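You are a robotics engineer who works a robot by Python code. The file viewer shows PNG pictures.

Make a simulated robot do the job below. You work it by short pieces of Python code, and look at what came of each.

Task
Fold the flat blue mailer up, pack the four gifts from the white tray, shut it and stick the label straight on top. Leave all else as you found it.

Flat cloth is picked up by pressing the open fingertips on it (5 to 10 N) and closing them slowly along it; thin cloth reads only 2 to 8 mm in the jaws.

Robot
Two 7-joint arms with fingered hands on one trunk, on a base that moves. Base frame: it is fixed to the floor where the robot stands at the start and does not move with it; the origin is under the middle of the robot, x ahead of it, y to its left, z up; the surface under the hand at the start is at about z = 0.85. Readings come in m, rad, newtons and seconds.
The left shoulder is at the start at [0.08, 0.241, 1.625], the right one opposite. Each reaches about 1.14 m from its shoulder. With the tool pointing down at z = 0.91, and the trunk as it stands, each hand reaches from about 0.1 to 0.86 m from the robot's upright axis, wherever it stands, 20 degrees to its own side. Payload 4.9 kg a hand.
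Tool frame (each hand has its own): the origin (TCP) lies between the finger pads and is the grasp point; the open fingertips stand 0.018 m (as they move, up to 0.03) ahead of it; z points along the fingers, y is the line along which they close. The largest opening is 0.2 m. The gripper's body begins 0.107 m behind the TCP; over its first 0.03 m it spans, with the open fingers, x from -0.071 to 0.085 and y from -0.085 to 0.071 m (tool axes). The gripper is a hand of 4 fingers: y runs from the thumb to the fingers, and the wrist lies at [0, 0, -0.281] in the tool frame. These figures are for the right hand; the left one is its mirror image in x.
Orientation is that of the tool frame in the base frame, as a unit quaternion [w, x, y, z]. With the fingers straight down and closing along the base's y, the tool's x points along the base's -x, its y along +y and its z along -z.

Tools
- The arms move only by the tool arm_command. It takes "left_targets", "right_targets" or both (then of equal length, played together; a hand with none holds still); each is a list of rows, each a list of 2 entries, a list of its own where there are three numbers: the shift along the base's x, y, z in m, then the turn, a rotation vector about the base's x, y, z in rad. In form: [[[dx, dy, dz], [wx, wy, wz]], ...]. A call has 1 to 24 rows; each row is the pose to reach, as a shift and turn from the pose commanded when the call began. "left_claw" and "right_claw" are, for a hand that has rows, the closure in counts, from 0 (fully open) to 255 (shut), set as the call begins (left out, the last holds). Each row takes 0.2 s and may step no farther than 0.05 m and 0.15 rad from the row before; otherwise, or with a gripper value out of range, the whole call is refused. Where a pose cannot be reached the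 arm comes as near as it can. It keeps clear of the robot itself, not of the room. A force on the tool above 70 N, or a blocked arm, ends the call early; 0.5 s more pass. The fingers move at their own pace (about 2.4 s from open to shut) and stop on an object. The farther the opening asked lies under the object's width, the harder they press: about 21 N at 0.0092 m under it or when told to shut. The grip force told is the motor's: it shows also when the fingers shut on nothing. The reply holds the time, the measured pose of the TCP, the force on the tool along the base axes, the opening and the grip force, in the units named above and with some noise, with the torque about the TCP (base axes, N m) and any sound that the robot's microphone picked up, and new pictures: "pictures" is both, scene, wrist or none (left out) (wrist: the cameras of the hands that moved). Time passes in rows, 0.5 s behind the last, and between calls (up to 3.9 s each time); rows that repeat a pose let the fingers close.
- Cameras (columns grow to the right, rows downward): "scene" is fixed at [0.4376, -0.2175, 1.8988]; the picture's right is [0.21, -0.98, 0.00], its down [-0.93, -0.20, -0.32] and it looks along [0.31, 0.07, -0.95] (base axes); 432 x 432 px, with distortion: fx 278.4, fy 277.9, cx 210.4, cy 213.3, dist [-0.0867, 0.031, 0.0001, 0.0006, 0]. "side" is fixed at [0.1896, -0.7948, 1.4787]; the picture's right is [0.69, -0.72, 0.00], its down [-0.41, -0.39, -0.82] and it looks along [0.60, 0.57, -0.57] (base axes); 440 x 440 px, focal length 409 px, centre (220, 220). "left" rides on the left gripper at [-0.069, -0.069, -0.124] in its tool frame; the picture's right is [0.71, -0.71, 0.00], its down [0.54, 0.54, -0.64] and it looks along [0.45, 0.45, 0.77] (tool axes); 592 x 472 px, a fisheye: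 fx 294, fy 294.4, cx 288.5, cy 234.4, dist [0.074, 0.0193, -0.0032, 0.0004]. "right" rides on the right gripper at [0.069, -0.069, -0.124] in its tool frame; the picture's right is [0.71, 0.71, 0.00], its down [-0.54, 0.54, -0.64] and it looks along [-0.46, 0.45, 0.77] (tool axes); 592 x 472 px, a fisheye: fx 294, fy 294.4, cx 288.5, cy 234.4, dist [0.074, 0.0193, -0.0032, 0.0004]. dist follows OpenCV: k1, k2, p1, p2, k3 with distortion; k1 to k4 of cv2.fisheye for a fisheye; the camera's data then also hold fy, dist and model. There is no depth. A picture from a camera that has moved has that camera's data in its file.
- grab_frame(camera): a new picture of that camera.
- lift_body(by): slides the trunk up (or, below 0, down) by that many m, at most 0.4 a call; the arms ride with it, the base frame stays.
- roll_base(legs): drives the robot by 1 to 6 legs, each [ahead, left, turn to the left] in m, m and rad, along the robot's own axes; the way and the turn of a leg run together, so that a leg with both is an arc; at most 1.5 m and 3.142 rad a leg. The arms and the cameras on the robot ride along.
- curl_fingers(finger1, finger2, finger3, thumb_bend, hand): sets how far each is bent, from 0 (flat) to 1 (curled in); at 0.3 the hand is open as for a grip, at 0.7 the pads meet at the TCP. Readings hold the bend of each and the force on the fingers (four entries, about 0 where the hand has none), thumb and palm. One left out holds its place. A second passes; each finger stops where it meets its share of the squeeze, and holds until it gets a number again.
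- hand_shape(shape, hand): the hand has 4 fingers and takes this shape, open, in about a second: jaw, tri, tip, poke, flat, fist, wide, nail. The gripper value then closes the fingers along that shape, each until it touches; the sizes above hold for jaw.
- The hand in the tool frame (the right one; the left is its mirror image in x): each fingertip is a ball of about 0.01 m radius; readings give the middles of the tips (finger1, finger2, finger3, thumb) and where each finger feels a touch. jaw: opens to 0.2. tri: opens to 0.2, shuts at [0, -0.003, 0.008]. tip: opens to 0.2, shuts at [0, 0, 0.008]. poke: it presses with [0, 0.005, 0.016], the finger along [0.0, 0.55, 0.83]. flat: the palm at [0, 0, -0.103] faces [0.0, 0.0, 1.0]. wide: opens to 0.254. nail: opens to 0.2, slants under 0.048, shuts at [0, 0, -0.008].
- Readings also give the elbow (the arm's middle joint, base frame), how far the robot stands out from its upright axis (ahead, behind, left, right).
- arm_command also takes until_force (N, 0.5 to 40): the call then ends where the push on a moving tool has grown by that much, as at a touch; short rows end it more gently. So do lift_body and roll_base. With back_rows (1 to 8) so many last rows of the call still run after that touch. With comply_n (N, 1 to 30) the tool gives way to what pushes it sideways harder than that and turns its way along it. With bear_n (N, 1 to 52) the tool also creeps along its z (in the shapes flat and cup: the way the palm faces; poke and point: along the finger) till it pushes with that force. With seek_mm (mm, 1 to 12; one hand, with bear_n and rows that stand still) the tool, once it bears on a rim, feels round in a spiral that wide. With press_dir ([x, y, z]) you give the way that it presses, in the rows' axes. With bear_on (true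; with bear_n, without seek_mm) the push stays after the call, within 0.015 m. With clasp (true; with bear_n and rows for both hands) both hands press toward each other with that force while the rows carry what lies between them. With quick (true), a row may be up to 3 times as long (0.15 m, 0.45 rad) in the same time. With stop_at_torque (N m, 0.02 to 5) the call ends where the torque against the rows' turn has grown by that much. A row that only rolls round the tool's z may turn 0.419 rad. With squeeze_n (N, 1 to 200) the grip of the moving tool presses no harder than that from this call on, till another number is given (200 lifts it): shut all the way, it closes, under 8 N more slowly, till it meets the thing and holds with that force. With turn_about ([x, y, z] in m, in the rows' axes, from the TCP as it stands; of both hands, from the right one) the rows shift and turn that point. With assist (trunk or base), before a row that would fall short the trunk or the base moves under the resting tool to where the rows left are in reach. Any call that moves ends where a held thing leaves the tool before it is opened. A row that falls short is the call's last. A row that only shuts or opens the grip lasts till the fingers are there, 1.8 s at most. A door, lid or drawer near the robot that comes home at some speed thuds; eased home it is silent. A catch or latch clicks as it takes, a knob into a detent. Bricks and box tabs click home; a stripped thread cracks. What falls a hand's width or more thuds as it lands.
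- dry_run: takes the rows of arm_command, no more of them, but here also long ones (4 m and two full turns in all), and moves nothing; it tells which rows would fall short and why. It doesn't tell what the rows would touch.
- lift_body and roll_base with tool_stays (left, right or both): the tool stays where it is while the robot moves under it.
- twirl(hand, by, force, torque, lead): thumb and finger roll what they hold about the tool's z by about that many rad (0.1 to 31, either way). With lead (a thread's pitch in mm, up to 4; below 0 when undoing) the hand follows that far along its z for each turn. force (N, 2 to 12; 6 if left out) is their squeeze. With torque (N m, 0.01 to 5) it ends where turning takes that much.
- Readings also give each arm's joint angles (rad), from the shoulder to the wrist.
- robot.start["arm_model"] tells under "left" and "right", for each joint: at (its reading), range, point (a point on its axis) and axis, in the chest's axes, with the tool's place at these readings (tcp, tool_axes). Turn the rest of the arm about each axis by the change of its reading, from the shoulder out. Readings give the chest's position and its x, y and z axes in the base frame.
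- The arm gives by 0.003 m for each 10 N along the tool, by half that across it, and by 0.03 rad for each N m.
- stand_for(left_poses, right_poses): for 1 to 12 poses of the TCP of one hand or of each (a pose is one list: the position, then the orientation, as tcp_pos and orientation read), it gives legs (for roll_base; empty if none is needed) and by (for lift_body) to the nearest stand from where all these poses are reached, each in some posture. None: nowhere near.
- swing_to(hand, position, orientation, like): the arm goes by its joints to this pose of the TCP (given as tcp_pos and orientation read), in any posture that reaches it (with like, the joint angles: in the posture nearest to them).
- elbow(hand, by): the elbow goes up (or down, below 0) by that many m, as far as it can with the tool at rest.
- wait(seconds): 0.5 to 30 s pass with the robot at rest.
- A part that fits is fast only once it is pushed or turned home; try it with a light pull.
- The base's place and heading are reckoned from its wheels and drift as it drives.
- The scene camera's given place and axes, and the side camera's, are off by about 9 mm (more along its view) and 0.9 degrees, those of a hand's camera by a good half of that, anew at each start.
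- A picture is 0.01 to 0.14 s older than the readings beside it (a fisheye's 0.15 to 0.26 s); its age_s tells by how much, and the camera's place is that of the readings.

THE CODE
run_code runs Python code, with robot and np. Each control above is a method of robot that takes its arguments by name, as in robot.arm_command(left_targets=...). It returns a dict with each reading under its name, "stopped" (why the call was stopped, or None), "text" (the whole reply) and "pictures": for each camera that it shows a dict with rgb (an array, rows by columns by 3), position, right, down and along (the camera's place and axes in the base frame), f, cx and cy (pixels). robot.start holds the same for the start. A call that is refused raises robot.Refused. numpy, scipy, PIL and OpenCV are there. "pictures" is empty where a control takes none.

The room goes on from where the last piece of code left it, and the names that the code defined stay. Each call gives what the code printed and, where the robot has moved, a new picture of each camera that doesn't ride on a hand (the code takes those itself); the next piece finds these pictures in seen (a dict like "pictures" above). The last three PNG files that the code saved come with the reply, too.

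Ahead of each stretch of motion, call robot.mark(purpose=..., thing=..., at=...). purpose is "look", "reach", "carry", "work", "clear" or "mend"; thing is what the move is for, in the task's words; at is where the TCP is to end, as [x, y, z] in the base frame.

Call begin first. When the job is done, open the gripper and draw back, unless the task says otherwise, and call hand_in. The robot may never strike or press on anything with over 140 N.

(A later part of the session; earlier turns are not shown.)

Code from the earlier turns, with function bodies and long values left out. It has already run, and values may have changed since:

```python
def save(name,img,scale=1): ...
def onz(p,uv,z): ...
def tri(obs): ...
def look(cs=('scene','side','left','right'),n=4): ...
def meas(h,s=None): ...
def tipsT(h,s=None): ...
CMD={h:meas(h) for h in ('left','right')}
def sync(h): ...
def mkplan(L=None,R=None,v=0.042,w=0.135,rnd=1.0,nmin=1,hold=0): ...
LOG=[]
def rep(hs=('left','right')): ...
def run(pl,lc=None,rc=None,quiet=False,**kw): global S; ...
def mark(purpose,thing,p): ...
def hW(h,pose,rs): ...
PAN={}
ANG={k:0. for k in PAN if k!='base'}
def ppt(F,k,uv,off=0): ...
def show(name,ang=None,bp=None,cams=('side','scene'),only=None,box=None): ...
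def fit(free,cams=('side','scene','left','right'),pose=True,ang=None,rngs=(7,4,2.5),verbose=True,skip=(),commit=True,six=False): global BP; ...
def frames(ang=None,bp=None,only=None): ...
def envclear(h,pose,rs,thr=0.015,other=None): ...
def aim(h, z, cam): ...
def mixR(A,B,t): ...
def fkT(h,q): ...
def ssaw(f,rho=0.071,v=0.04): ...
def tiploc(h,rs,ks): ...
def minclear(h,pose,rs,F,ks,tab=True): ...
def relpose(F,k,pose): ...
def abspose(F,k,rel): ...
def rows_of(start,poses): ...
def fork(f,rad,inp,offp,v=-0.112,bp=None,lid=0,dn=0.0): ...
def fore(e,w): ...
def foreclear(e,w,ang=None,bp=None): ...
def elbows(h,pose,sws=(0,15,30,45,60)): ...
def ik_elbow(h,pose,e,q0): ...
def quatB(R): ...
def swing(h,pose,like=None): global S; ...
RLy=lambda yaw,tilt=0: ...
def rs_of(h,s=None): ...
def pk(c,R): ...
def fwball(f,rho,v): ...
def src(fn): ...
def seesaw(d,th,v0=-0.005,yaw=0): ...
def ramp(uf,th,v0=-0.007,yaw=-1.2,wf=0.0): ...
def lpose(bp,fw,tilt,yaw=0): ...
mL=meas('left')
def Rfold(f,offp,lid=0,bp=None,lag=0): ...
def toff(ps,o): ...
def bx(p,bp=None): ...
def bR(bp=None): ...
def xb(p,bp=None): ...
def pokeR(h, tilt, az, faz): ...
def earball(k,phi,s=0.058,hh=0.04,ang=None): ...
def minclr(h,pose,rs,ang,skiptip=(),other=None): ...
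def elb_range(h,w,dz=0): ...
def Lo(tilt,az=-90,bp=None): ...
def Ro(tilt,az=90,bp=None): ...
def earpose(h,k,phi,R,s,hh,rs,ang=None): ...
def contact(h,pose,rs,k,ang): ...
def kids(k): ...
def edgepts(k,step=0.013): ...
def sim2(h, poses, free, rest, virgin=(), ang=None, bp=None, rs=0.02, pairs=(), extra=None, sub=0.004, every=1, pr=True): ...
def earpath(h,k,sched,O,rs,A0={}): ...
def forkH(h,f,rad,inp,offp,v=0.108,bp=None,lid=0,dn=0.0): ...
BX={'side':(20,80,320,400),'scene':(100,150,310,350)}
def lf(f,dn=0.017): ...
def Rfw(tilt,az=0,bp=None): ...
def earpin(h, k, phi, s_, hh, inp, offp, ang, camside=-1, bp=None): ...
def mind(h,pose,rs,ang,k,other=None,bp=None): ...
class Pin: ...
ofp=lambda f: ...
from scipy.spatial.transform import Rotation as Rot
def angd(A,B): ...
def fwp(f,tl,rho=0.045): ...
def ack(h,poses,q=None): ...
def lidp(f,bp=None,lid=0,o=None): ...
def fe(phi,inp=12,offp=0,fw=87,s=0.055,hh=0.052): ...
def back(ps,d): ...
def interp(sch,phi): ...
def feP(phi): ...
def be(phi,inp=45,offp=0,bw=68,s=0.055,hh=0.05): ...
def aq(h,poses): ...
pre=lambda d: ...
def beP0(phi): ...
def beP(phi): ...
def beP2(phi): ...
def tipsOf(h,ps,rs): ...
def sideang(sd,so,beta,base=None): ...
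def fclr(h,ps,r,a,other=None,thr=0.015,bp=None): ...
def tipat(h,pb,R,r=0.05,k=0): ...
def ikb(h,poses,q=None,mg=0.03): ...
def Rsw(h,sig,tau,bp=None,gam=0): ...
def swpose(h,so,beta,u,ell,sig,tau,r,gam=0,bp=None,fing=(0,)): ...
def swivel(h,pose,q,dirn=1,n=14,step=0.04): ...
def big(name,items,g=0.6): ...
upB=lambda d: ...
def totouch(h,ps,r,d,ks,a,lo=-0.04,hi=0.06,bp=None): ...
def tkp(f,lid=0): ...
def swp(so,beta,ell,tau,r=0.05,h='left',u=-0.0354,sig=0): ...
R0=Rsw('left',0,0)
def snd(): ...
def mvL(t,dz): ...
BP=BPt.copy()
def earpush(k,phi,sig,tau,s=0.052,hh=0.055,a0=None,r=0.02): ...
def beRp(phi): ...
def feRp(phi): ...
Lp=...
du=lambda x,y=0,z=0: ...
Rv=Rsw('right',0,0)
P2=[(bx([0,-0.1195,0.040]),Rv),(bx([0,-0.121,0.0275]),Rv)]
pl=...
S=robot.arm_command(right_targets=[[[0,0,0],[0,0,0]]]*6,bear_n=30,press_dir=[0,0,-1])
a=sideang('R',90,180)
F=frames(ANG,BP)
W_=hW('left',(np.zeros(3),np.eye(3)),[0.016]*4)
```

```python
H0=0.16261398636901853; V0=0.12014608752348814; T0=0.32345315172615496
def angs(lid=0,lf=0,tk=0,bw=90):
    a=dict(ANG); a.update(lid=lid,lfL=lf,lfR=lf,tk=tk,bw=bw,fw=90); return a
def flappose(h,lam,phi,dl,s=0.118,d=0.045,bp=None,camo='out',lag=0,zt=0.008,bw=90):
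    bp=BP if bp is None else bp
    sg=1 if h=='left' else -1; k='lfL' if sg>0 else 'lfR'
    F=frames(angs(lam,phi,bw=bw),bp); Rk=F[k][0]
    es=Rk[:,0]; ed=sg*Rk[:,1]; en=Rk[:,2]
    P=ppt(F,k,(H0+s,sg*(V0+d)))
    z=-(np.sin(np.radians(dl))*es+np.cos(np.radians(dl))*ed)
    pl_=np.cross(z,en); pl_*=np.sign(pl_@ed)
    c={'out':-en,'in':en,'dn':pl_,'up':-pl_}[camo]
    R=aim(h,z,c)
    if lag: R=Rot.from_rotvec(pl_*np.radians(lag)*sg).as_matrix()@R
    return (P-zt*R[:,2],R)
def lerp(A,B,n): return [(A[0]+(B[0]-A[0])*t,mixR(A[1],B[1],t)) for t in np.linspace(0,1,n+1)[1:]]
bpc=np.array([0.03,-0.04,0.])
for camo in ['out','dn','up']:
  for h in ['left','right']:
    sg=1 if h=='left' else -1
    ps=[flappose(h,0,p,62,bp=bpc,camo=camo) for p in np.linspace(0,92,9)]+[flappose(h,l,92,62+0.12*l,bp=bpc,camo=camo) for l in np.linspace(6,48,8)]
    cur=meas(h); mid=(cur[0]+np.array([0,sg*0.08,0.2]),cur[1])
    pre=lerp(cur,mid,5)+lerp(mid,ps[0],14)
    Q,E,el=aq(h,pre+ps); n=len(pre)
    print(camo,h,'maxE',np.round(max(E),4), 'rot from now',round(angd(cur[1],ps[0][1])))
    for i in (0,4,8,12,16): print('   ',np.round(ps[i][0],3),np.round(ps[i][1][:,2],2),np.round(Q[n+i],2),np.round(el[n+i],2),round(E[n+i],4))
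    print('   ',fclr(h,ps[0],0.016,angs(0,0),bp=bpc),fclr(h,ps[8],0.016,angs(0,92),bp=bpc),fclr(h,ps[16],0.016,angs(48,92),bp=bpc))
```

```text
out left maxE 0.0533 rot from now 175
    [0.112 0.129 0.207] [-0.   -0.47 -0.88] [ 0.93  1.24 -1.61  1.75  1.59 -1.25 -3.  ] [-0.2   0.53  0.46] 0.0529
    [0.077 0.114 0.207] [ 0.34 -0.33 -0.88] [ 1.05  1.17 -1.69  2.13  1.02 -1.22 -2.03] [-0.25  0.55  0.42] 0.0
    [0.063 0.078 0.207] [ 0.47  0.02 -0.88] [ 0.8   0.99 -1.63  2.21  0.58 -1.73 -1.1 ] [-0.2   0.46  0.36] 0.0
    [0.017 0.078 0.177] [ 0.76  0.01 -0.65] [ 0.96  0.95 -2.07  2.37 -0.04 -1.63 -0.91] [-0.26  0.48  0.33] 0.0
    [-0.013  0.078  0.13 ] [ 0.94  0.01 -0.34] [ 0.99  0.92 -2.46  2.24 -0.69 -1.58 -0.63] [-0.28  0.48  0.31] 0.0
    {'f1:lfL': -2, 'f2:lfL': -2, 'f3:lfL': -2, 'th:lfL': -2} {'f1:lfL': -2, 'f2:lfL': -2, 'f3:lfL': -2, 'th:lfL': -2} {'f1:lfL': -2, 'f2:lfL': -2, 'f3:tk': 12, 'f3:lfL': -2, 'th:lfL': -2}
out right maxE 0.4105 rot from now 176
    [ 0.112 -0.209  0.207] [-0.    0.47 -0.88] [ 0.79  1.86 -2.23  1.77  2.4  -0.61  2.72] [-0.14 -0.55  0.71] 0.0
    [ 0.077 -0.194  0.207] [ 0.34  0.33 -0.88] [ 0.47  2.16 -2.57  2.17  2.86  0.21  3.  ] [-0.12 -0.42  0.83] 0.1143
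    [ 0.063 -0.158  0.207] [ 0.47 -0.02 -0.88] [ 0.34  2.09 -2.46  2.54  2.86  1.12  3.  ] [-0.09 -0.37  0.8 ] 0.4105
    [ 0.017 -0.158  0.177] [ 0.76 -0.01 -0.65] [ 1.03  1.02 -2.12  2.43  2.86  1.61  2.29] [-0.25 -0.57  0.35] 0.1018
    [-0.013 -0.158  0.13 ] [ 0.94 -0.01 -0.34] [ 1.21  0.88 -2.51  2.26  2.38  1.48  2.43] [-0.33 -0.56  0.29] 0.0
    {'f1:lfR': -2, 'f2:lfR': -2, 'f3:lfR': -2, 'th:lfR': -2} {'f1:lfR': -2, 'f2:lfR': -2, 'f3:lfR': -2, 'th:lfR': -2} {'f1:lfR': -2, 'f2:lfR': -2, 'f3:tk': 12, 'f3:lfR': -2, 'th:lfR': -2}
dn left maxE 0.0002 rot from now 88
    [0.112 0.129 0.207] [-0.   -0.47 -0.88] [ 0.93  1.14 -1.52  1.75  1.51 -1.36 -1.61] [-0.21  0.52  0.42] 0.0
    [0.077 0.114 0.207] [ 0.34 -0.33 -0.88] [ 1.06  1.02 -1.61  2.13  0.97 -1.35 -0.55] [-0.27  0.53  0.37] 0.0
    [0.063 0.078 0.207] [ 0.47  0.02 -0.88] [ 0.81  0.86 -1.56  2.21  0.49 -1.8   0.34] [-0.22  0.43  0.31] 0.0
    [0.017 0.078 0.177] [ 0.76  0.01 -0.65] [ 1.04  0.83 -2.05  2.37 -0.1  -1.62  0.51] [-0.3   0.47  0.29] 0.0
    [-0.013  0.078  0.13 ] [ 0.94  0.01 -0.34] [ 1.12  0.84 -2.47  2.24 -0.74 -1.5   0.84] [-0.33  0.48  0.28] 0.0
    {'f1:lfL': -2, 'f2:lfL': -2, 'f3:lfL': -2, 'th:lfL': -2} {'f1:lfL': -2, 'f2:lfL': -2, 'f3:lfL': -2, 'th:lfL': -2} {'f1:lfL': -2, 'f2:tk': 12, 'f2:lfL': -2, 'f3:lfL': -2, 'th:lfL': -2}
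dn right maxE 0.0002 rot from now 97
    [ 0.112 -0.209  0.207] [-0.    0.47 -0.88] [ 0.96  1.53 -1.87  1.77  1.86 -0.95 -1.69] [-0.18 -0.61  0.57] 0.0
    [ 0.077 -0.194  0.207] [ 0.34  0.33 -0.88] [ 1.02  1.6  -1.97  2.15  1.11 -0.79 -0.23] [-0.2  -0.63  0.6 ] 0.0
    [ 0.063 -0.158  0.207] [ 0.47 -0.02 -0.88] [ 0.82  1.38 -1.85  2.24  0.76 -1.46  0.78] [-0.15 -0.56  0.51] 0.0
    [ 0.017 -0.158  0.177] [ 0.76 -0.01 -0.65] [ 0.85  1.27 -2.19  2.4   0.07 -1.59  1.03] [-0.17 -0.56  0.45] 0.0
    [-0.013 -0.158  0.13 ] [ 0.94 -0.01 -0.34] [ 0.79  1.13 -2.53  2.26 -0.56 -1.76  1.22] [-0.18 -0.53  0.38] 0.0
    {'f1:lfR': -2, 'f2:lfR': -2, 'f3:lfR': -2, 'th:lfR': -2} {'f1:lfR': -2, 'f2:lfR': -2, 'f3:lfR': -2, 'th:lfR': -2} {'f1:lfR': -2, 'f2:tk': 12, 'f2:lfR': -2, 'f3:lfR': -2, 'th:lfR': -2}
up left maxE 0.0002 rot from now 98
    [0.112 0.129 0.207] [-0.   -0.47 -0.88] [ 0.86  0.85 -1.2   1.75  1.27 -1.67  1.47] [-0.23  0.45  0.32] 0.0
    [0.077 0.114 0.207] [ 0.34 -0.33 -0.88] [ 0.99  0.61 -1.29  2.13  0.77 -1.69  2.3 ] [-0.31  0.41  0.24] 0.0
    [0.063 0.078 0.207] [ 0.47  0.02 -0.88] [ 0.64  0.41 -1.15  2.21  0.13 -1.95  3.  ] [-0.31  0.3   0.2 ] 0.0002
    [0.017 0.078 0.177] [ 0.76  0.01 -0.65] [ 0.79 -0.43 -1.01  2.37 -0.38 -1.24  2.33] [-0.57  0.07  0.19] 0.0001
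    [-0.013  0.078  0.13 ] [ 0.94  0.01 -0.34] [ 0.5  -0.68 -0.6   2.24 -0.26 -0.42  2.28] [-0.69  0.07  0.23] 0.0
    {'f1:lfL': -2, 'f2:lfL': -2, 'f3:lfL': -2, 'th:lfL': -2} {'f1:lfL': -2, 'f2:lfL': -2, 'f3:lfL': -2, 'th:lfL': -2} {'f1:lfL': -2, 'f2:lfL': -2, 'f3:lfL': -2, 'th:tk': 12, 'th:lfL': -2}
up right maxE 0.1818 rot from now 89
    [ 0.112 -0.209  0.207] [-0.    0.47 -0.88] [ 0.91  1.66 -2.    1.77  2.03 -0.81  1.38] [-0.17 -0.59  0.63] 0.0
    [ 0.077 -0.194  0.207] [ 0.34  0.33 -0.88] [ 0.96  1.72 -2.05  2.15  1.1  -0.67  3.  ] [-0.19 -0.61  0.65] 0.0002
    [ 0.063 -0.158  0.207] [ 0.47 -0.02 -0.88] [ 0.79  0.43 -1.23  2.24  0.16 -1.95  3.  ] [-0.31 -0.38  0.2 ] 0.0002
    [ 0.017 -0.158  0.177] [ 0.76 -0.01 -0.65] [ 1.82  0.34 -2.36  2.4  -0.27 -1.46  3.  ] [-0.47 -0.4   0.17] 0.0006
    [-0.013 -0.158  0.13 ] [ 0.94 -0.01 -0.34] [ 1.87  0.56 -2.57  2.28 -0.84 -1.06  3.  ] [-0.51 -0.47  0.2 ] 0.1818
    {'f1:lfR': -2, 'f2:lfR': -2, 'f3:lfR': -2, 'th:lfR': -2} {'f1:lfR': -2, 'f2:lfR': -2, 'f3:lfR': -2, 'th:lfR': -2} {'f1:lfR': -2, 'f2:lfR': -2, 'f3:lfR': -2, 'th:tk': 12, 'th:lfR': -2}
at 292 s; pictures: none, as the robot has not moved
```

```python
V=look(cs=('scene','side'),n=8)
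big('a.png',[('scene',(92,108,180,180),11),('side',(140,120,225,170),10)],g=1.0)
```

```text
at 292 s; pictures: a.png
```

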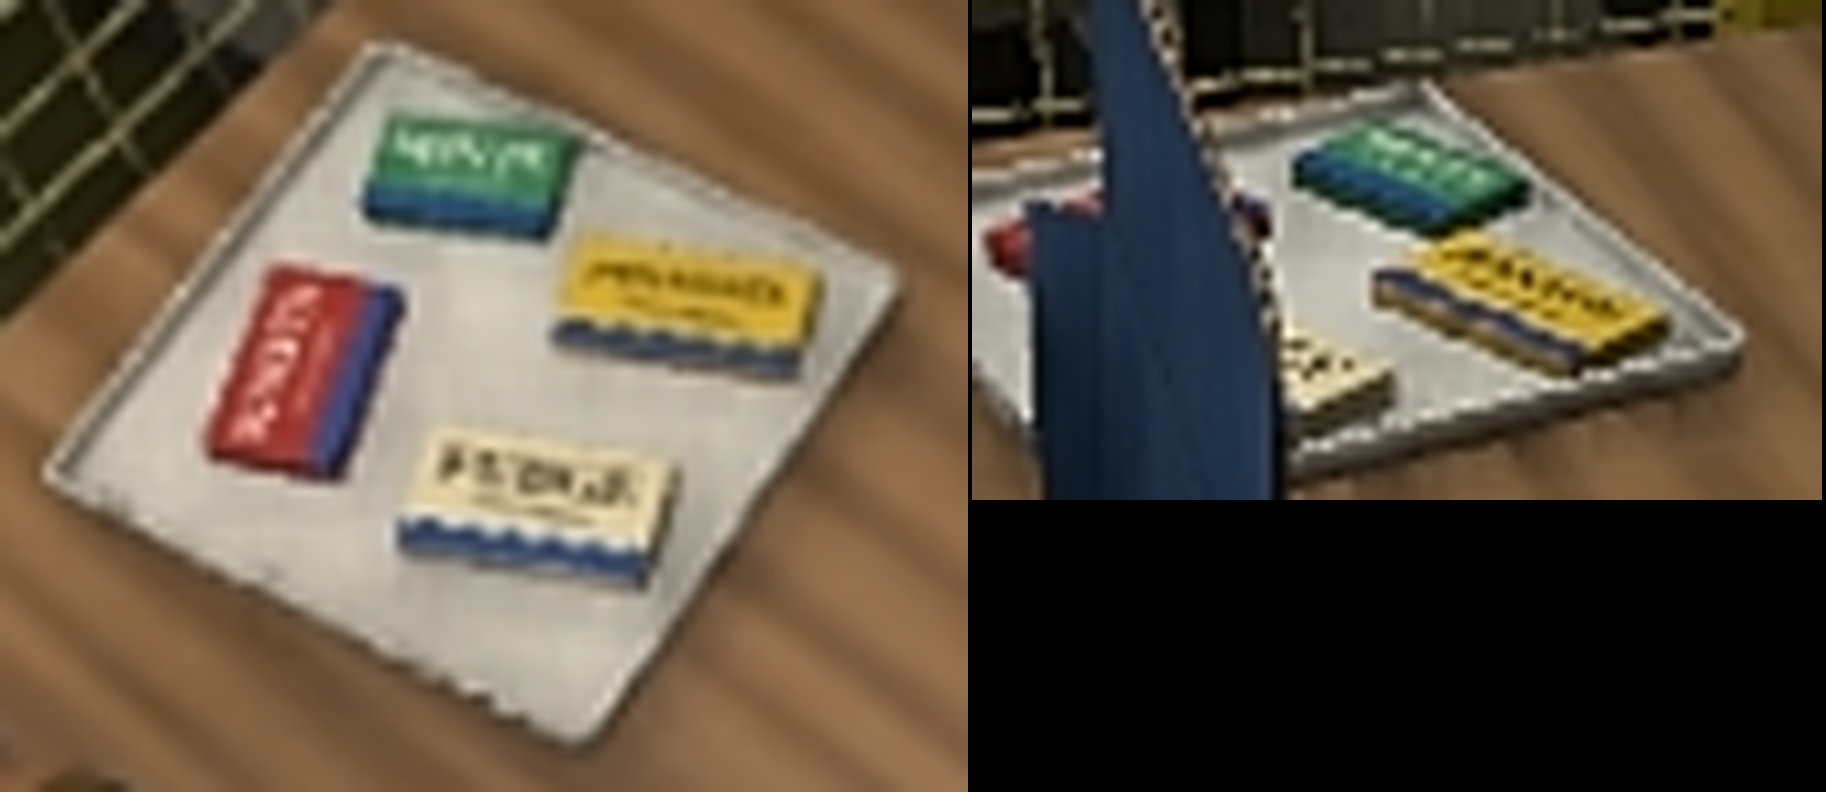

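```python
def scp(x,y): return (92+x/11-0.5,108+y/11-0.5)
GC={'FUDGE':[(432,425),(680,455),(645,582),(397,545)],'yellow':[(577,235),(826,260),(799,372),(553,338)],'MINTS':[(385,112),(579,133),(549,232),(361,208)],'KNOTS':[(268,264),(405,287),(335,476),(205,450)]}
def rect(P):
    P=np.array(P)[:,:2]; c=P.mean(0); e1=((P[1]-P[0])+(P[2]-P[3]))/2; e2=((P[3]-P[0])+(P[2]-P[1]))/2
    if np.linalg.norm(e2)>np.linalg.norm(e1): e1,e2=e2,e1
    a1=np.degrees(np.arctan2(e1[1],e1[0])); a2=np.degrees(np.arctan2(e2[1],e2[0]))+90
    w=lambda a:(a+90)%180-90
    return np.round(c,4),round(np.linalg.norm(e1),4),round(np.linalg.norm(e2),4),round(w(a1),1),round(w(a2),1)
for k,v in GC.items():
    print(k,rect([onz(V['scene'],scp(*p),0.02) for p in v]))
def Rg(h,az,tilt=0,taz=0):
    z=np.array([np.sin(np.radians(tilt))*np.cos(np.radians(taz)),np.sin(np.radians(tilt))*np.sin(np.radians(taz)),-np.cos(np.radians(tilt))])
    return aim(h,z,-np.array([np.cos(np.radians(az)),np.sin(np.radians(az)),0]))
mL=meas('left'); mR=meas('right')
R0=Rsw('left',0,0)
Lp=[(mL[0]+np.array([-0.004,0,0.10]),R0),(np.array([-0.06,0.0,0.155]),R0),(np.array([-0.03,0.15,0.165]),Rg('left',-25)),(np.array([0.165,0.305,0.125]),Rg('left',-62))]
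path=lerp(mL,Lp[0],4)+lerp(Lp[0],Lp[1],3)+lerp(Lp[1],Lp[2],4)+lerp(Lp[2],Lp[3],5)
Q,E,el=aq('left',path)
for p,q,e,l in zip(path,Q,E,el): print(np.round(p[0],3),np.round(q,2),round(e,4),np.round(l,2),fclr('left',p,0.08,angs(bw=88)),envclear('left',p,[0.08]*4))
```

```text
Traceback (most recent call last):
  File "code228", line 10, in <module>
    print(k,rect([onz(V['scene'],scp(*p),0.02) for p in v]))
            ~~~~^^^^^^^^^^^^^^^^^^^^^^^^^^^^^^^^^^^^^^^^^^^
  File "code228", line 6, in rect
    a1=np.degrees(np.arctan2(e1[1],e1[0])); a2=np.degrees(np.arctan2(e2[1],e2[0]))+90
                             ~~^^^
IndexError: index 1 is out of bounds for axis 0 with size 1
at 292 s; pictures: none, as the robot has not moved
```

```python
oz=lambda cam,uv,z: np.array(onz(cam,uv,z)).reshape(-1)
for k,v in GC.items():
    print(k,rect([oz(V['scene'],scp(*p),0.02) for p in v]))
def Rg(h,az,tilt=0,taz=0):
    z=np.array([np.sin(np.radians(tilt))*np.cos(np.radians(taz)),np.sin(np.radians(tilt))*np.sin(np.radians(taz)),-np.cos(np.radians(tilt))])
    return aim(h,z,-np.array([np.cos(np.radians(az)),np.sin(np.radians(az)),0]))
mL=meas('left'); mR=meas('right')
R0=Rsw('left',0,0)
Lp=[(mL[0]+np.array([-0.004,0,0.10]),R0),(np.array([-0.06,0.0,0.155]),R0),(np.array([-0.03,0.15,0.165]),Rg('left',-25)),(np.array([0.165,0.305,0.125]),Rg('left',-62))]
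path=lerp(mL,Lp[0],4)+lerp(Lp[0],Lp[1],3)+lerp(Lp[1],Lp[2],4)+lerp(Lp[2],Lp[3],5)
Q,E,el=aq('left',path)
for p,q,e,l in zip(path,Q,E,el): print(np.round(p[0],3),np.round(q,2),round(e,4),np.round(l,2),fclr('left',p,0.08,angs(bw=88)),envclear('left',p,[0.08]*4))
```

```text
FUDGE (array([0.1759, 0.3093]), np.float64(0.1003), np.float64(0.056), np.float64(-62.5), np.float64(-62.2))
yellow (array([0.2806, 0.3226]), np.float64(0.1017), np.float64(0.0513), np.float64(-61.8), np.float64(-60.4))
MINTS (array([0.2751, 0.4376]), np.float64(0.0812), np.float64(0.0485), np.float64(-62.2), np.float64(-60.5))
KNOTS (array([0.1659, 0.427 ]), np.float64(0.0889), np.float64(0.057), np.float64(26.2), np.float64(24.2))
[-0.038 -0.049  0.046] [ 0.51  0.94 -1.73  1.85  0.93 -1.59  0.49] 0.0 [-0.15  0.36  0.33] {'f1:fw': 11, 'f2:bw': 10, 'f2:lid': 9, 'f3:lfL': 11, 'body:lid': 15} {}
[-0.039 -0.049  0.071] [ 0.5   0.96 -1.7   1.89  0.96 -1.64  0.51] 0.0 [-0.15  0.36  0.34] {'f1:fw': 11, 'f2:bw': 12, 'f2:lid': 10, 'f3:lfL': 9} {}
[-0.04  -0.049  0.096] [ 0.49  0.98 -1.67  1.92  0.99 -1.68  0.54] 0.0 [-0.14  0.36  0.35] {'f1:fw': 13, 'f2:lid': 12, 'f3:lfL': 11} {}
[-0.041 -0.049  0.121] [ 0.48  1.   -1.63  1.95  1.02 -1.72  0.57] 0.0 [-0.13  0.35  0.36] {'f2:lid': 13, 'f3:lfL': 13} {}
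[-0.047 -0.032  0.132] [ 0.52  1.01 -1.64  2.    1.03 -1.74  0.57] 0.0 [-0.14  0.37  0.36] {} {}
[-0.054 -0.016  0.144] [ 0.56  1.02 -1.64  2.05  1.05 -1.76  0.57] 0.0 [-0.14  0.38  0.37] {} {}
[-0.06   0.     0.155] [ 0.61  1.03 -1.64  2.09  1.06 -1.78  0.57] 0.0 [-0.15  0.4   0.37] {} {}
[-0.052  0.038  0.158] [ 0.7   1.06 -1.67  2.12  1.08 -1.76  0.43] 0.0002 [-0.16  0.43  0.38] {} {}
[-0.045  0.075  0.16 ] [ 0.78  1.09 -1.69  2.14  1.11 -1.73  0.29] 0.0002 [-0.18  0.47  0.39] {} {}
[-0.038  0.112  0.162] [ 0.86  1.13 -1.71  2.14  1.13 -1.7   0.14] 0.0 [-0.2   0.49  0.41] {} {}
[-0.03   0.15   0.165] [ 0.94  1.16 -1.72  2.14  1.15 -1.67 -0.02] 0.0 [-0.21  0.52  0.42] {} {}
[0.009 0.181 0.157] [ 0.95  1.2  -1.72  2.04  1.18 -1.61 -0.26] 0.0001 [-0.22  0.53  0.44] {} {}
[0.048 0.212 0.149] [ 0.95  1.23 -1.72  1.93  1.2  -1.56 -0.5 ] 0.0001 [-0.21  0.53  0.45] {} {}
[0.087 0.243 0.141] [ 0.94  1.25 -1.71  1.8   1.23 -1.51 -0.73] 0.0001 [-0.21  0.53  0.46] {} {}
[0.126 0.274 0.133] [ 0.92  1.27 -1.71  1.66  1.26 -1.47 -0.98] 0.0001 [-0.2   0.53  0.47] {} {}
[0.165 0.305 0.125] [ 0.88  1.28 -1.7   1.5   1.29 -1.43 -1.22] 0.0001 [-0.18  0.52  0.47] {} {}
at 292 s; pictures: none, as the robot has not moved
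```

```python
CMD['left']=(mL[0]+np.array([0,0,-0.010]),mL[1])
CMD['right']=(mR[0]+np.array([0,0,-0.006]),mR[1])
pl=mkplan(L=Lp,R=[(mR[0]+np.array([0,0,-0.0005]),mR[1])],v=0.04,w=0.13)
print(len(pl['left']),len(pl['right']))
print(np.round([p[0] for p in pl['left']],3))
mark('reach','FUDGE gift',Lp[-1][0])
run(pl)
snd()
V=look()
save('b.png',np.hstack([V['left']['rgb'],V['right']['rgb']]).astype(np.uint8),1.5)
print(np.round(CMD['left'][0]-meas('left')[0],4),angd(CMD['left'][1],meas('left')[1]))
```

```text
15 15
[[-0.038 -0.049  0.05 ]
 [-0.04  -0.048  0.088]
 [-0.045 -0.038  0.12 ]
 [-0.052 -0.013  0.143]
 [-0.054  0.021  0.155]
 [-0.048  0.058  0.159]
 [-0.041  0.095  0.161]
 [-0.031  0.131  0.163]
 [-0.012  0.162  0.161]
 [ 0.016  0.187  0.156]
 [ 0.046  0.21   0.149]
 [ 0.076  0.234  0.143]
 [ 0.105  0.258  0.137]
 [ 0.135  0.281  0.131]
 [ 0.165  0.305  0.125]]
L p [0.166  0.3031 0.122 ] z [ 0.04  0.02 -1.  ] F [ 0.1  0.  -1.3] w 0.1401 g 0.1 ff [0.0, 0.0, 0.1, 0.0, 0.0, 0.1] q [0.9, 1.32, -1.74, 1.59, 1.26, -1.38, -1.16]
R p [-0.0586 -0.2873  0.0157] z [-0.01  0.   -1.  ] F [-0.6  1.1  4.6] w 0.0378 g 21.2 ff [12.4, 13.1, 10.1, 0.0, 9.5, 0.0] q [0.92, 1.51, -2.32, 2.07, 1.1, -0.97, 0.63]
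t 296.6 stopped: None ["left joints allow a turn about the tool's z of: [1.745, -4.712]", "right joints allow a turn about the tool's z of: [3.491, -3.84]"]
SOUND: []
[-0.001   0.0019  0.003 ] 2.8905656435848135
at 297 s; pictures: scene, side, b.png
```

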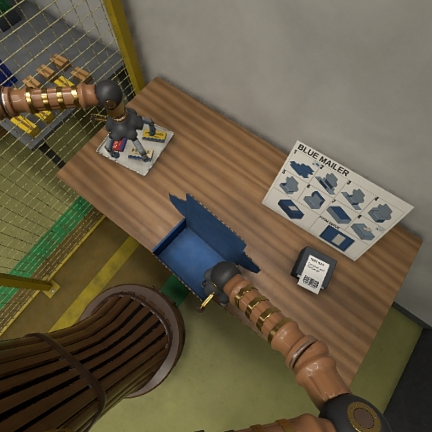

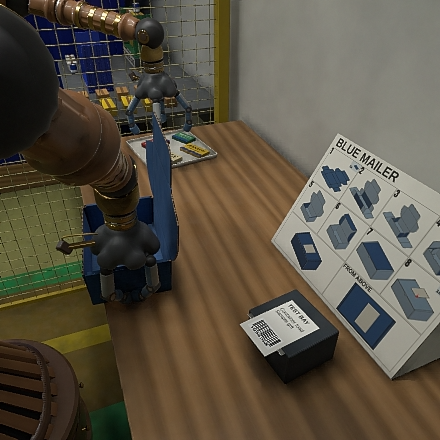

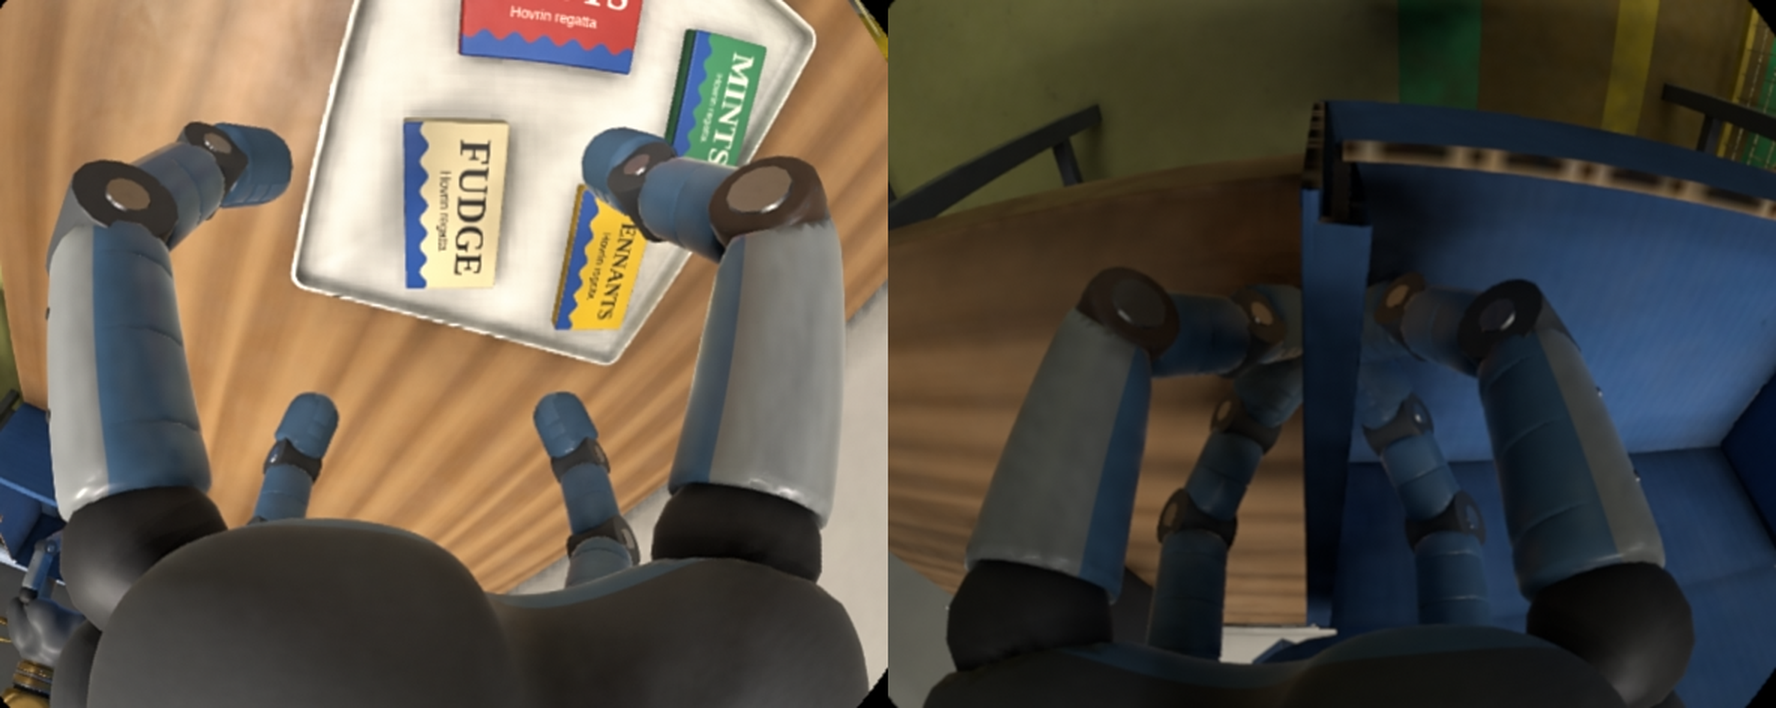

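```python
sync('left')
ANG['bw']=89
r=fit(['bw','lid','fw'],cams=('side','scene','right'))
print(BP,{k:round(float(ANG[k]),1) for k in ('bw','lid','fw')})
show('a.png',ANG,BP,['scene','side'],box=BX)
print(np.round(xb(meas('right')[0]),4))
```

```text
BP [-0.0463 -0.1614 -4.8446] {'bw': (88.1, 37), 'lid': (-2.4, 35), 'fw': (85.6, 110)} n [341, 310, 79] med 0.93
[-0.04633399 -0.16137634 -4.84463593] {'bw': 88.1, 'lid': -2.4, 'fw': 85.6}
[-0.0016 -0.1265  0.0157]
at 297 s; pictures: a.png
```

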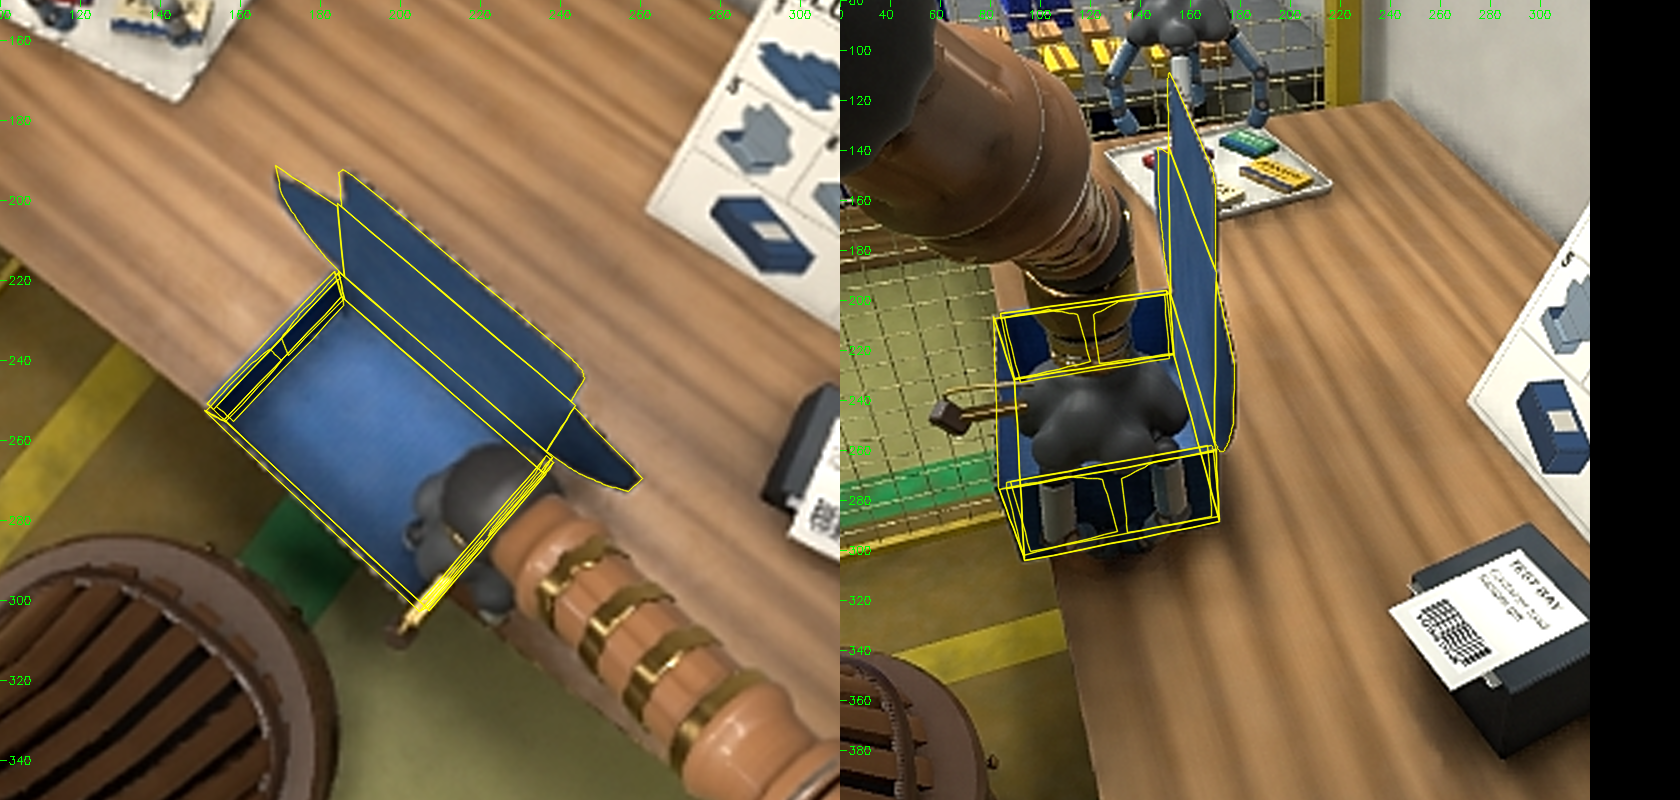

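```python
mR=meas('right'); CMD['right']=(mR[0]+np.array([0,0,-0.0015]),mR[1])
tgt=np.array([0.075,-0.04,0.]); rel=xb(mR[0]); pT=bx(rel,tgt)
Rz=lambda a:Rot.from_euler('z',a,degrees=True).as_matrix()
RT=Rz(-BP[2])@mR[1]
up=np.array([0,0,1.])
d_=pT-mR[0]
Rp=[(mR[0]+0.04*d_+0.008*up,mR[1]),(mR[0]+0.95*d_+0.008*up,RT),(pT+0.0015*up,RT)]
pl=mkplan(R=Rp,v=0.02,w=0.1,rnd=0.5)
print(np.round([p[0] for p in pl['right']],3))
mark('carry','blue mailer',pT)
run(pl)
snd()
V=look()
BP=tgt.copy()
r=fit(['bw','lid','fw'],cams=('side','scene','right'))
show('a.png',ANG,BP,['scene','side'],box={'side': (40, 80, 320, 380), 'scene': (100, 130, 310, 330)})
print(np.round(xb(meas('right')[0]),4))
```

```text
[[-0.048 -0.278  0.023]
 [-0.035 -0.265  0.024]
 [-0.021 -0.253  0.024]
 [-0.007 -0.24   0.024]
 [ 0.006 -0.228  0.024]
 [ 0.02  -0.215  0.024]
 [ 0.034 -0.203  0.024]
 [ 0.048 -0.19   0.024]
 [ 0.061 -0.178  0.024]
 [ 0.073 -0.167  0.017]]
R p [ 0.0726 -0.168   0.017 ] z [-0.01  0.01 -1.  ] F [-1.   0.7  0.4] w 0.0342 g 14.8 ff [6.4, 7.3, 5.8, 0.0, 5.2, 0.1] q [0.6, 1.44, -2.15, 1.7, 1.34, -1.02, 0.44]
t 299.7 stopped: None ["right joints allow a turn about the tool's z of: [3.316, -3.316]"]
SOUND: []
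BP [ 0.078  -0.0401  0.0777] {'bw': (90.5, 23), 'lid': (-4.6, 14), 'fw': (85.2, 122)} n [254, 293, 106] med 0.81
[-0.0055 -0.1279  0.017 ]
at 300 s; pictures: scene, side, a.png
```

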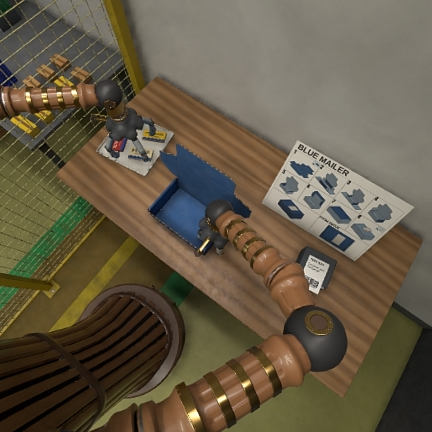

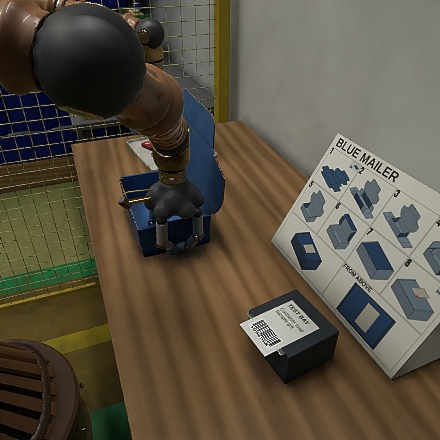

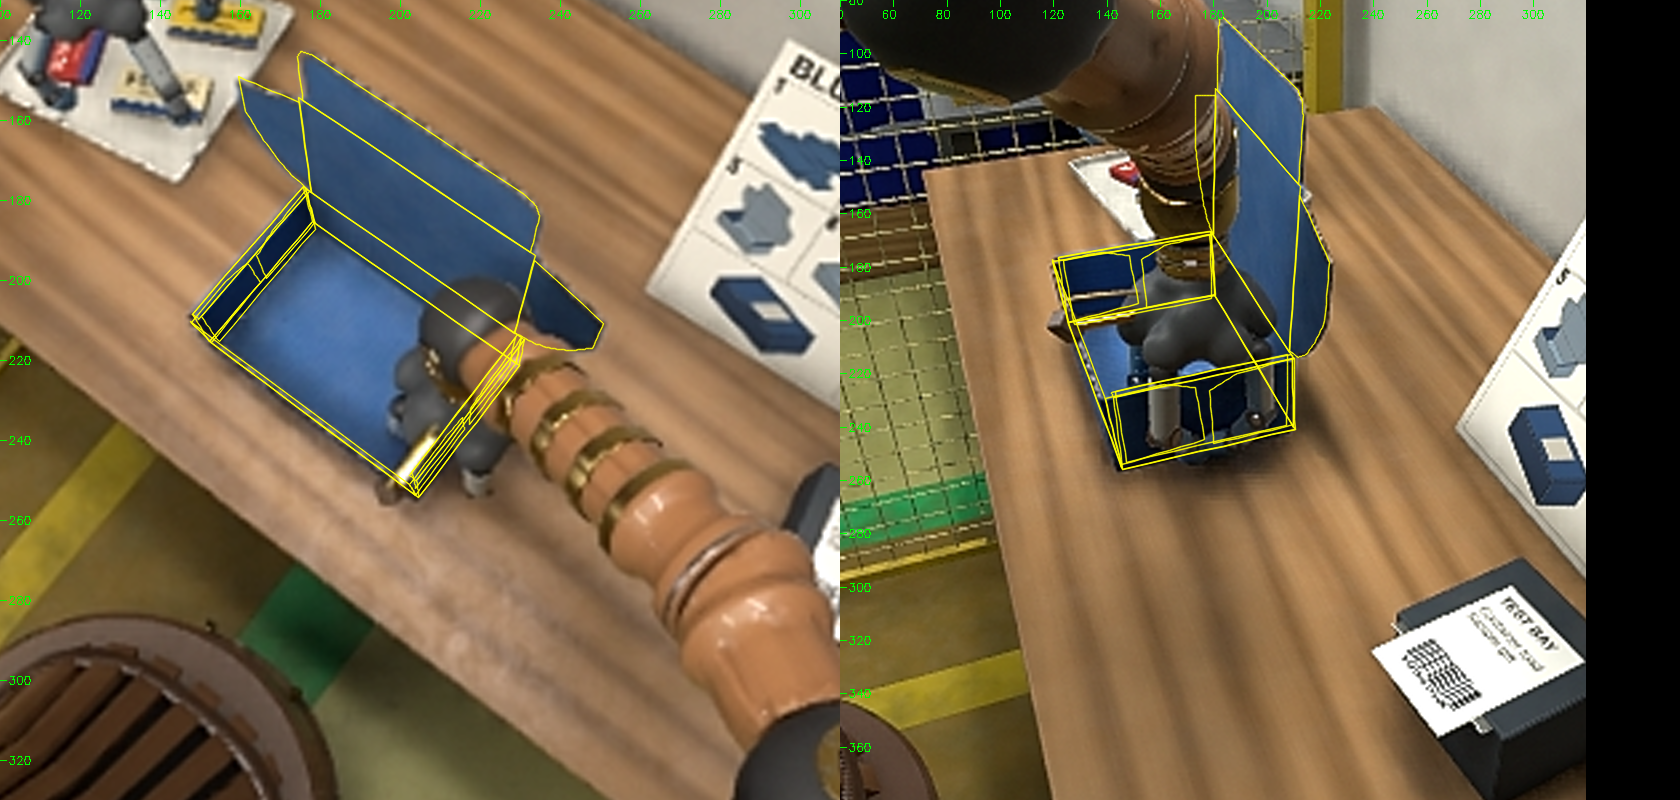

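```python
ANG.update(fw=90,bw=90,lid=-4)
VG=look(n=6)
big('a.png',[('left',(255,0,555,240),6)],g=1.0)
```

```text
at 300 s; pictures: a.png
```

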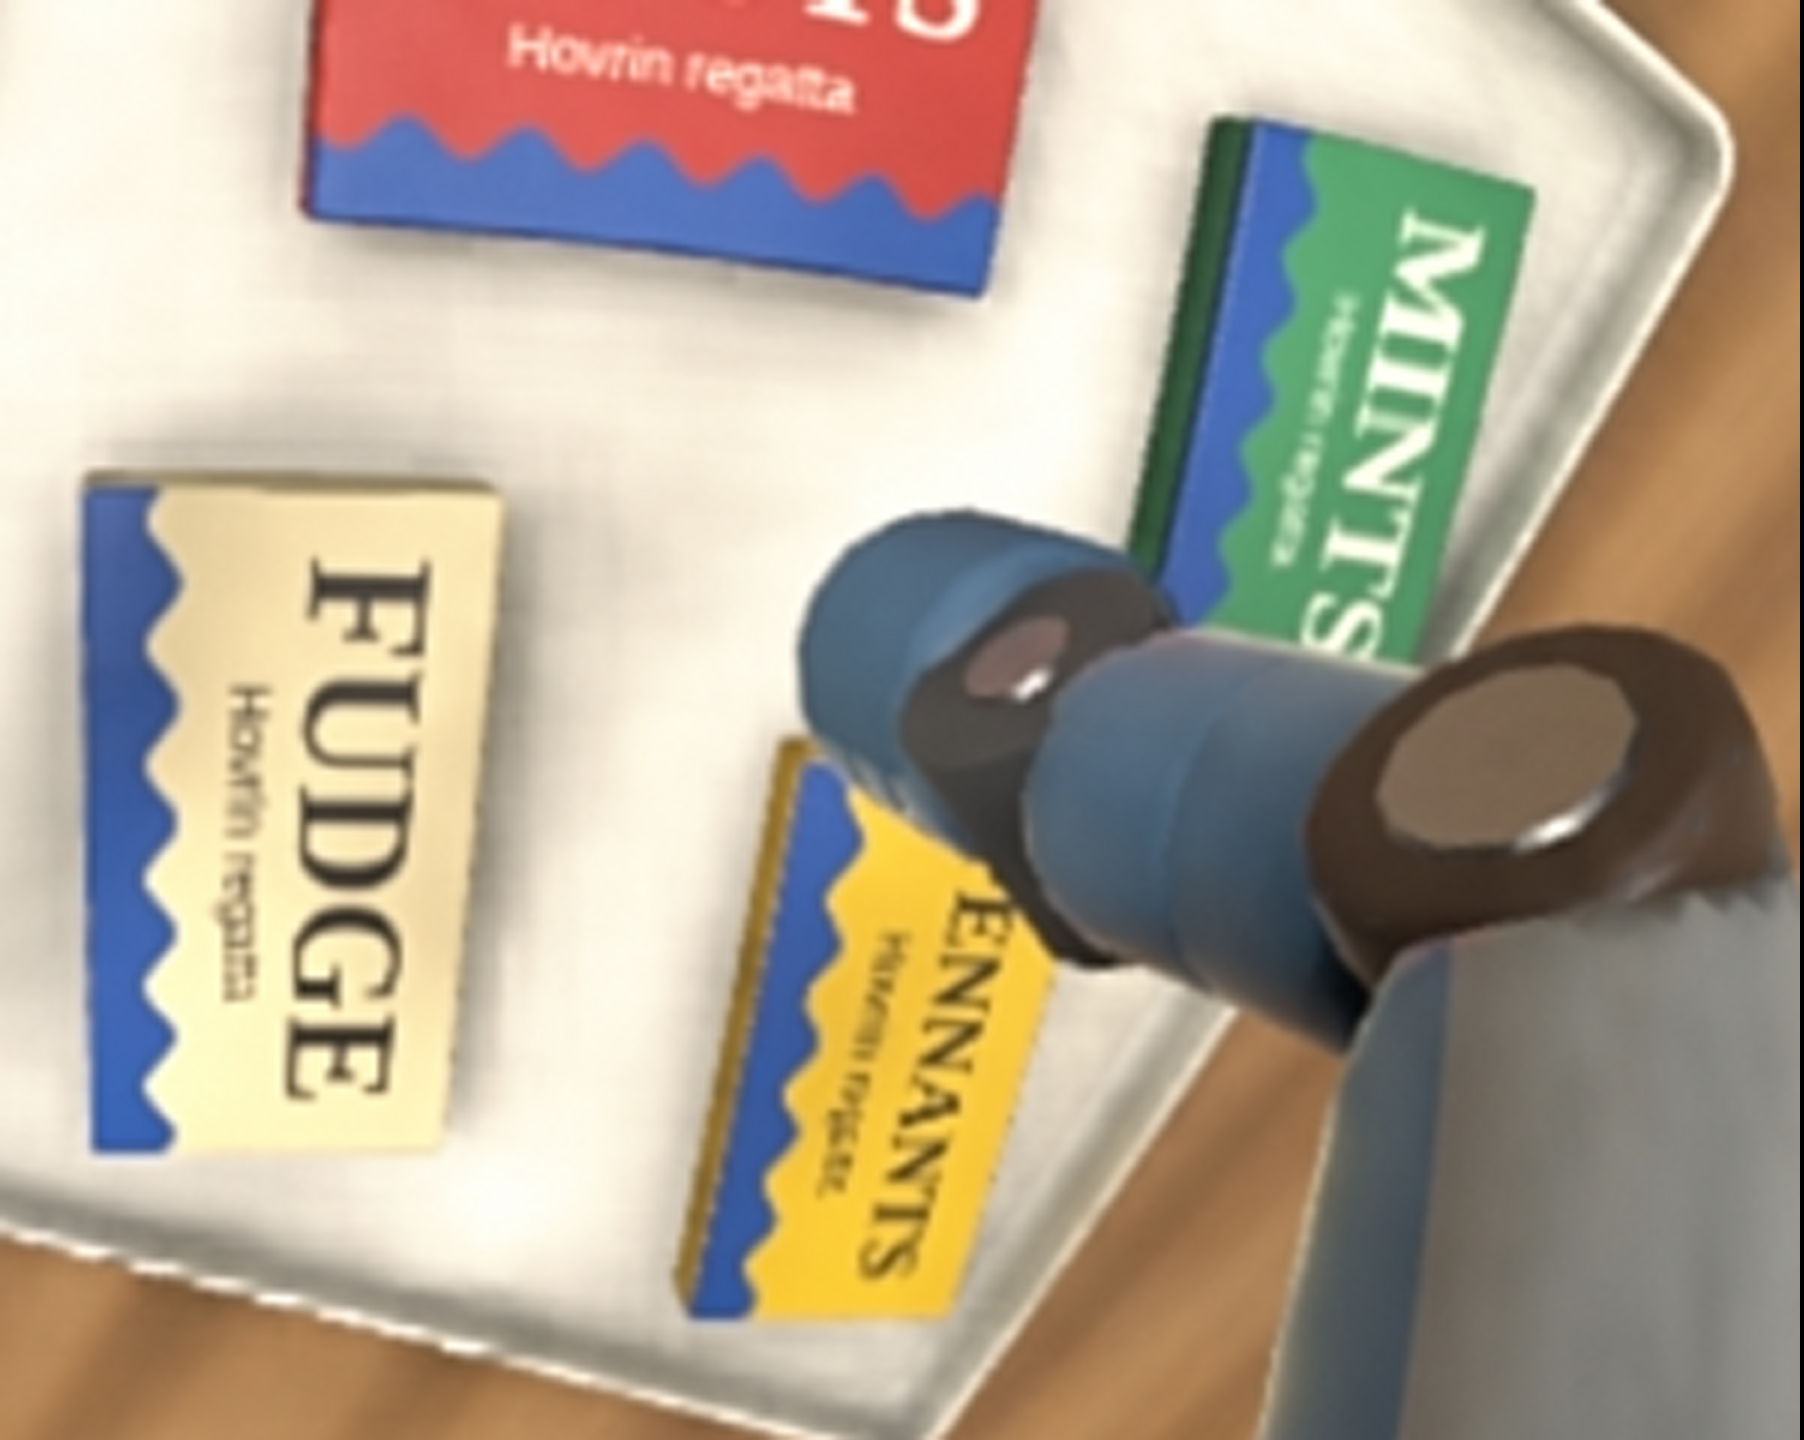

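```python
cl=VG['left']
lp=lambda x,y:(255+x/6-0.5,y/6-0.5)
def hgt(top,bot,wf=0.003):
    B=oz(cl,lp(*bot),wf); hs=np.linspace(0.005,0.05,91)
    e=[np.linalg.norm(oz(cl,lp(*top),wf+h)[:2]-B[:2]) for h in hs]; i=int(np.argmin(e)); return round(hs[i],4),round(e[i],4)
print('yellow',hgt((690,1318),(675,1280)),hgt((803,763),(782,740)),'mints',hgt((1255,121),(1213,118)),'fudge',hgt((82,489),(88,470)),hgt((507,494),(495,483)),'knots',hgt((313,216),(302,208)))
for z in (0.016,0.02,0.024):
    print(z,'FUDGE',rect([oz(cl,lp(*p),z) for p in [(82,489),(507,494),(440,1147),(93,1153)]]))
for nm,pts in {'yellow':[(803,763),(690,1318),(948,1319),(1050,975)],'mints':[(1255,121),(1536,190),(1160,580),(1415,660)],'knots':[(313,216),(984,298),(320,0),(1033,0)]}.items():
    print(nm,np.round([oz(cl,lp(*p),0.02)[:2] for p in pts],4).tolist())
print('rim',np.round([oz(cl,lp(*p),0.015)[:2] for p in [(1725,170),(1460,630),(1230,1010),(940,1435),(0,1235),(800,1420)]],4).tolist())
# triangulate fudge corners
VS=V['scene']
for a_,b_ in zip([(507,494),(440,1147),(93,1153),(82,489)],GC['FUDGE']):
    print(tri([(cl,lp(*a_)),(VS,scp(*b_))]))
print('rim tri',tri([(cl,lp(1725,150)),(VS,scp(372,42))]))
print('tray scene',np.round([oz(VS,scp(*p),0.015)[:2] for p in [(372,38),(905,270),(585,745),(38,475)]],3).tolist())
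```

```text
yellow (np.float64(0.011), np.float64(0.0002)) (np.float64(0.01), np.float64(0.0002)) mints (np.float64(0.0105), np.float64(0.0001)) fudge (np.float64(0.014), np.float64(0.0006)) (np.float64(0.008), np.float64(0.0001)) knots (np.float64(0.0155), np.float64(0.0004))
0.016 FUDGE (array([0.1752, 0.3115]), np.float64(0.0991), np.float64(0.054), np.float64(-63.5), np.float64(-62.7))
0.02 FUDGE (array([0.1742, 0.3127]), np.float64(0.0974), np.float64(0.053), np.float64(-63.5), np.float64(-62.7))
0.024 FUDGE (array([0.1731, 0.314 ]), np.float64(0.0957), np.float64(0.0521), np.float64(-63.5), np.float64(-62.7))
yellow [[0.232, 0.3584], [0.2755, 0.2725], [0.3185, 0.2936], [0.288, 0.3522]]
mints [[0.2327, 0.4624], [0.2735, 0.4836], [0.2611, 0.4077], [0.3056, 0.4235]]
knots [[0.1382, 0.3862], [0.2154, 0.4223], [0.1269, 0.4084], [0.199, 0.4553]]
rim [[0.3017, 0.5102], [0.3132, 0.4325], [0.3255, 0.3638], [0.341, 0.2702], [0.1669, 0.234], [0.3126, 0.2607]]
(array([0.17714397, 0.36826793, 0.01755978]), [array([0.4, 0.3]), array([-0.1,  0.1])])
(array([0.2235267 , 0.27950228, 0.01621161]), [array([2. , 1.1]), array([-0.2,  0.4])])
(array([0.17438233, 0.25421933, 0.01520466]), [array([0.6, 0.4]), array([-0.1,  0.1])])
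(array([0.12933969, 0.34336959, 0.01612501]), [array([0.3, 0.3]), array([-0.1,  0. ])])
rim tri (array([0.29719025, 0.51123438, 0.02120888]), [array([ 3.2, -0.3]), array([0.2, 0.6])])
tray scene [[0.303, 0.521], [0.345, 0.265], [0.109, 0.226], [0.068, 0.483]]
at 300 s; pictures: none, as the robot has not moved
```

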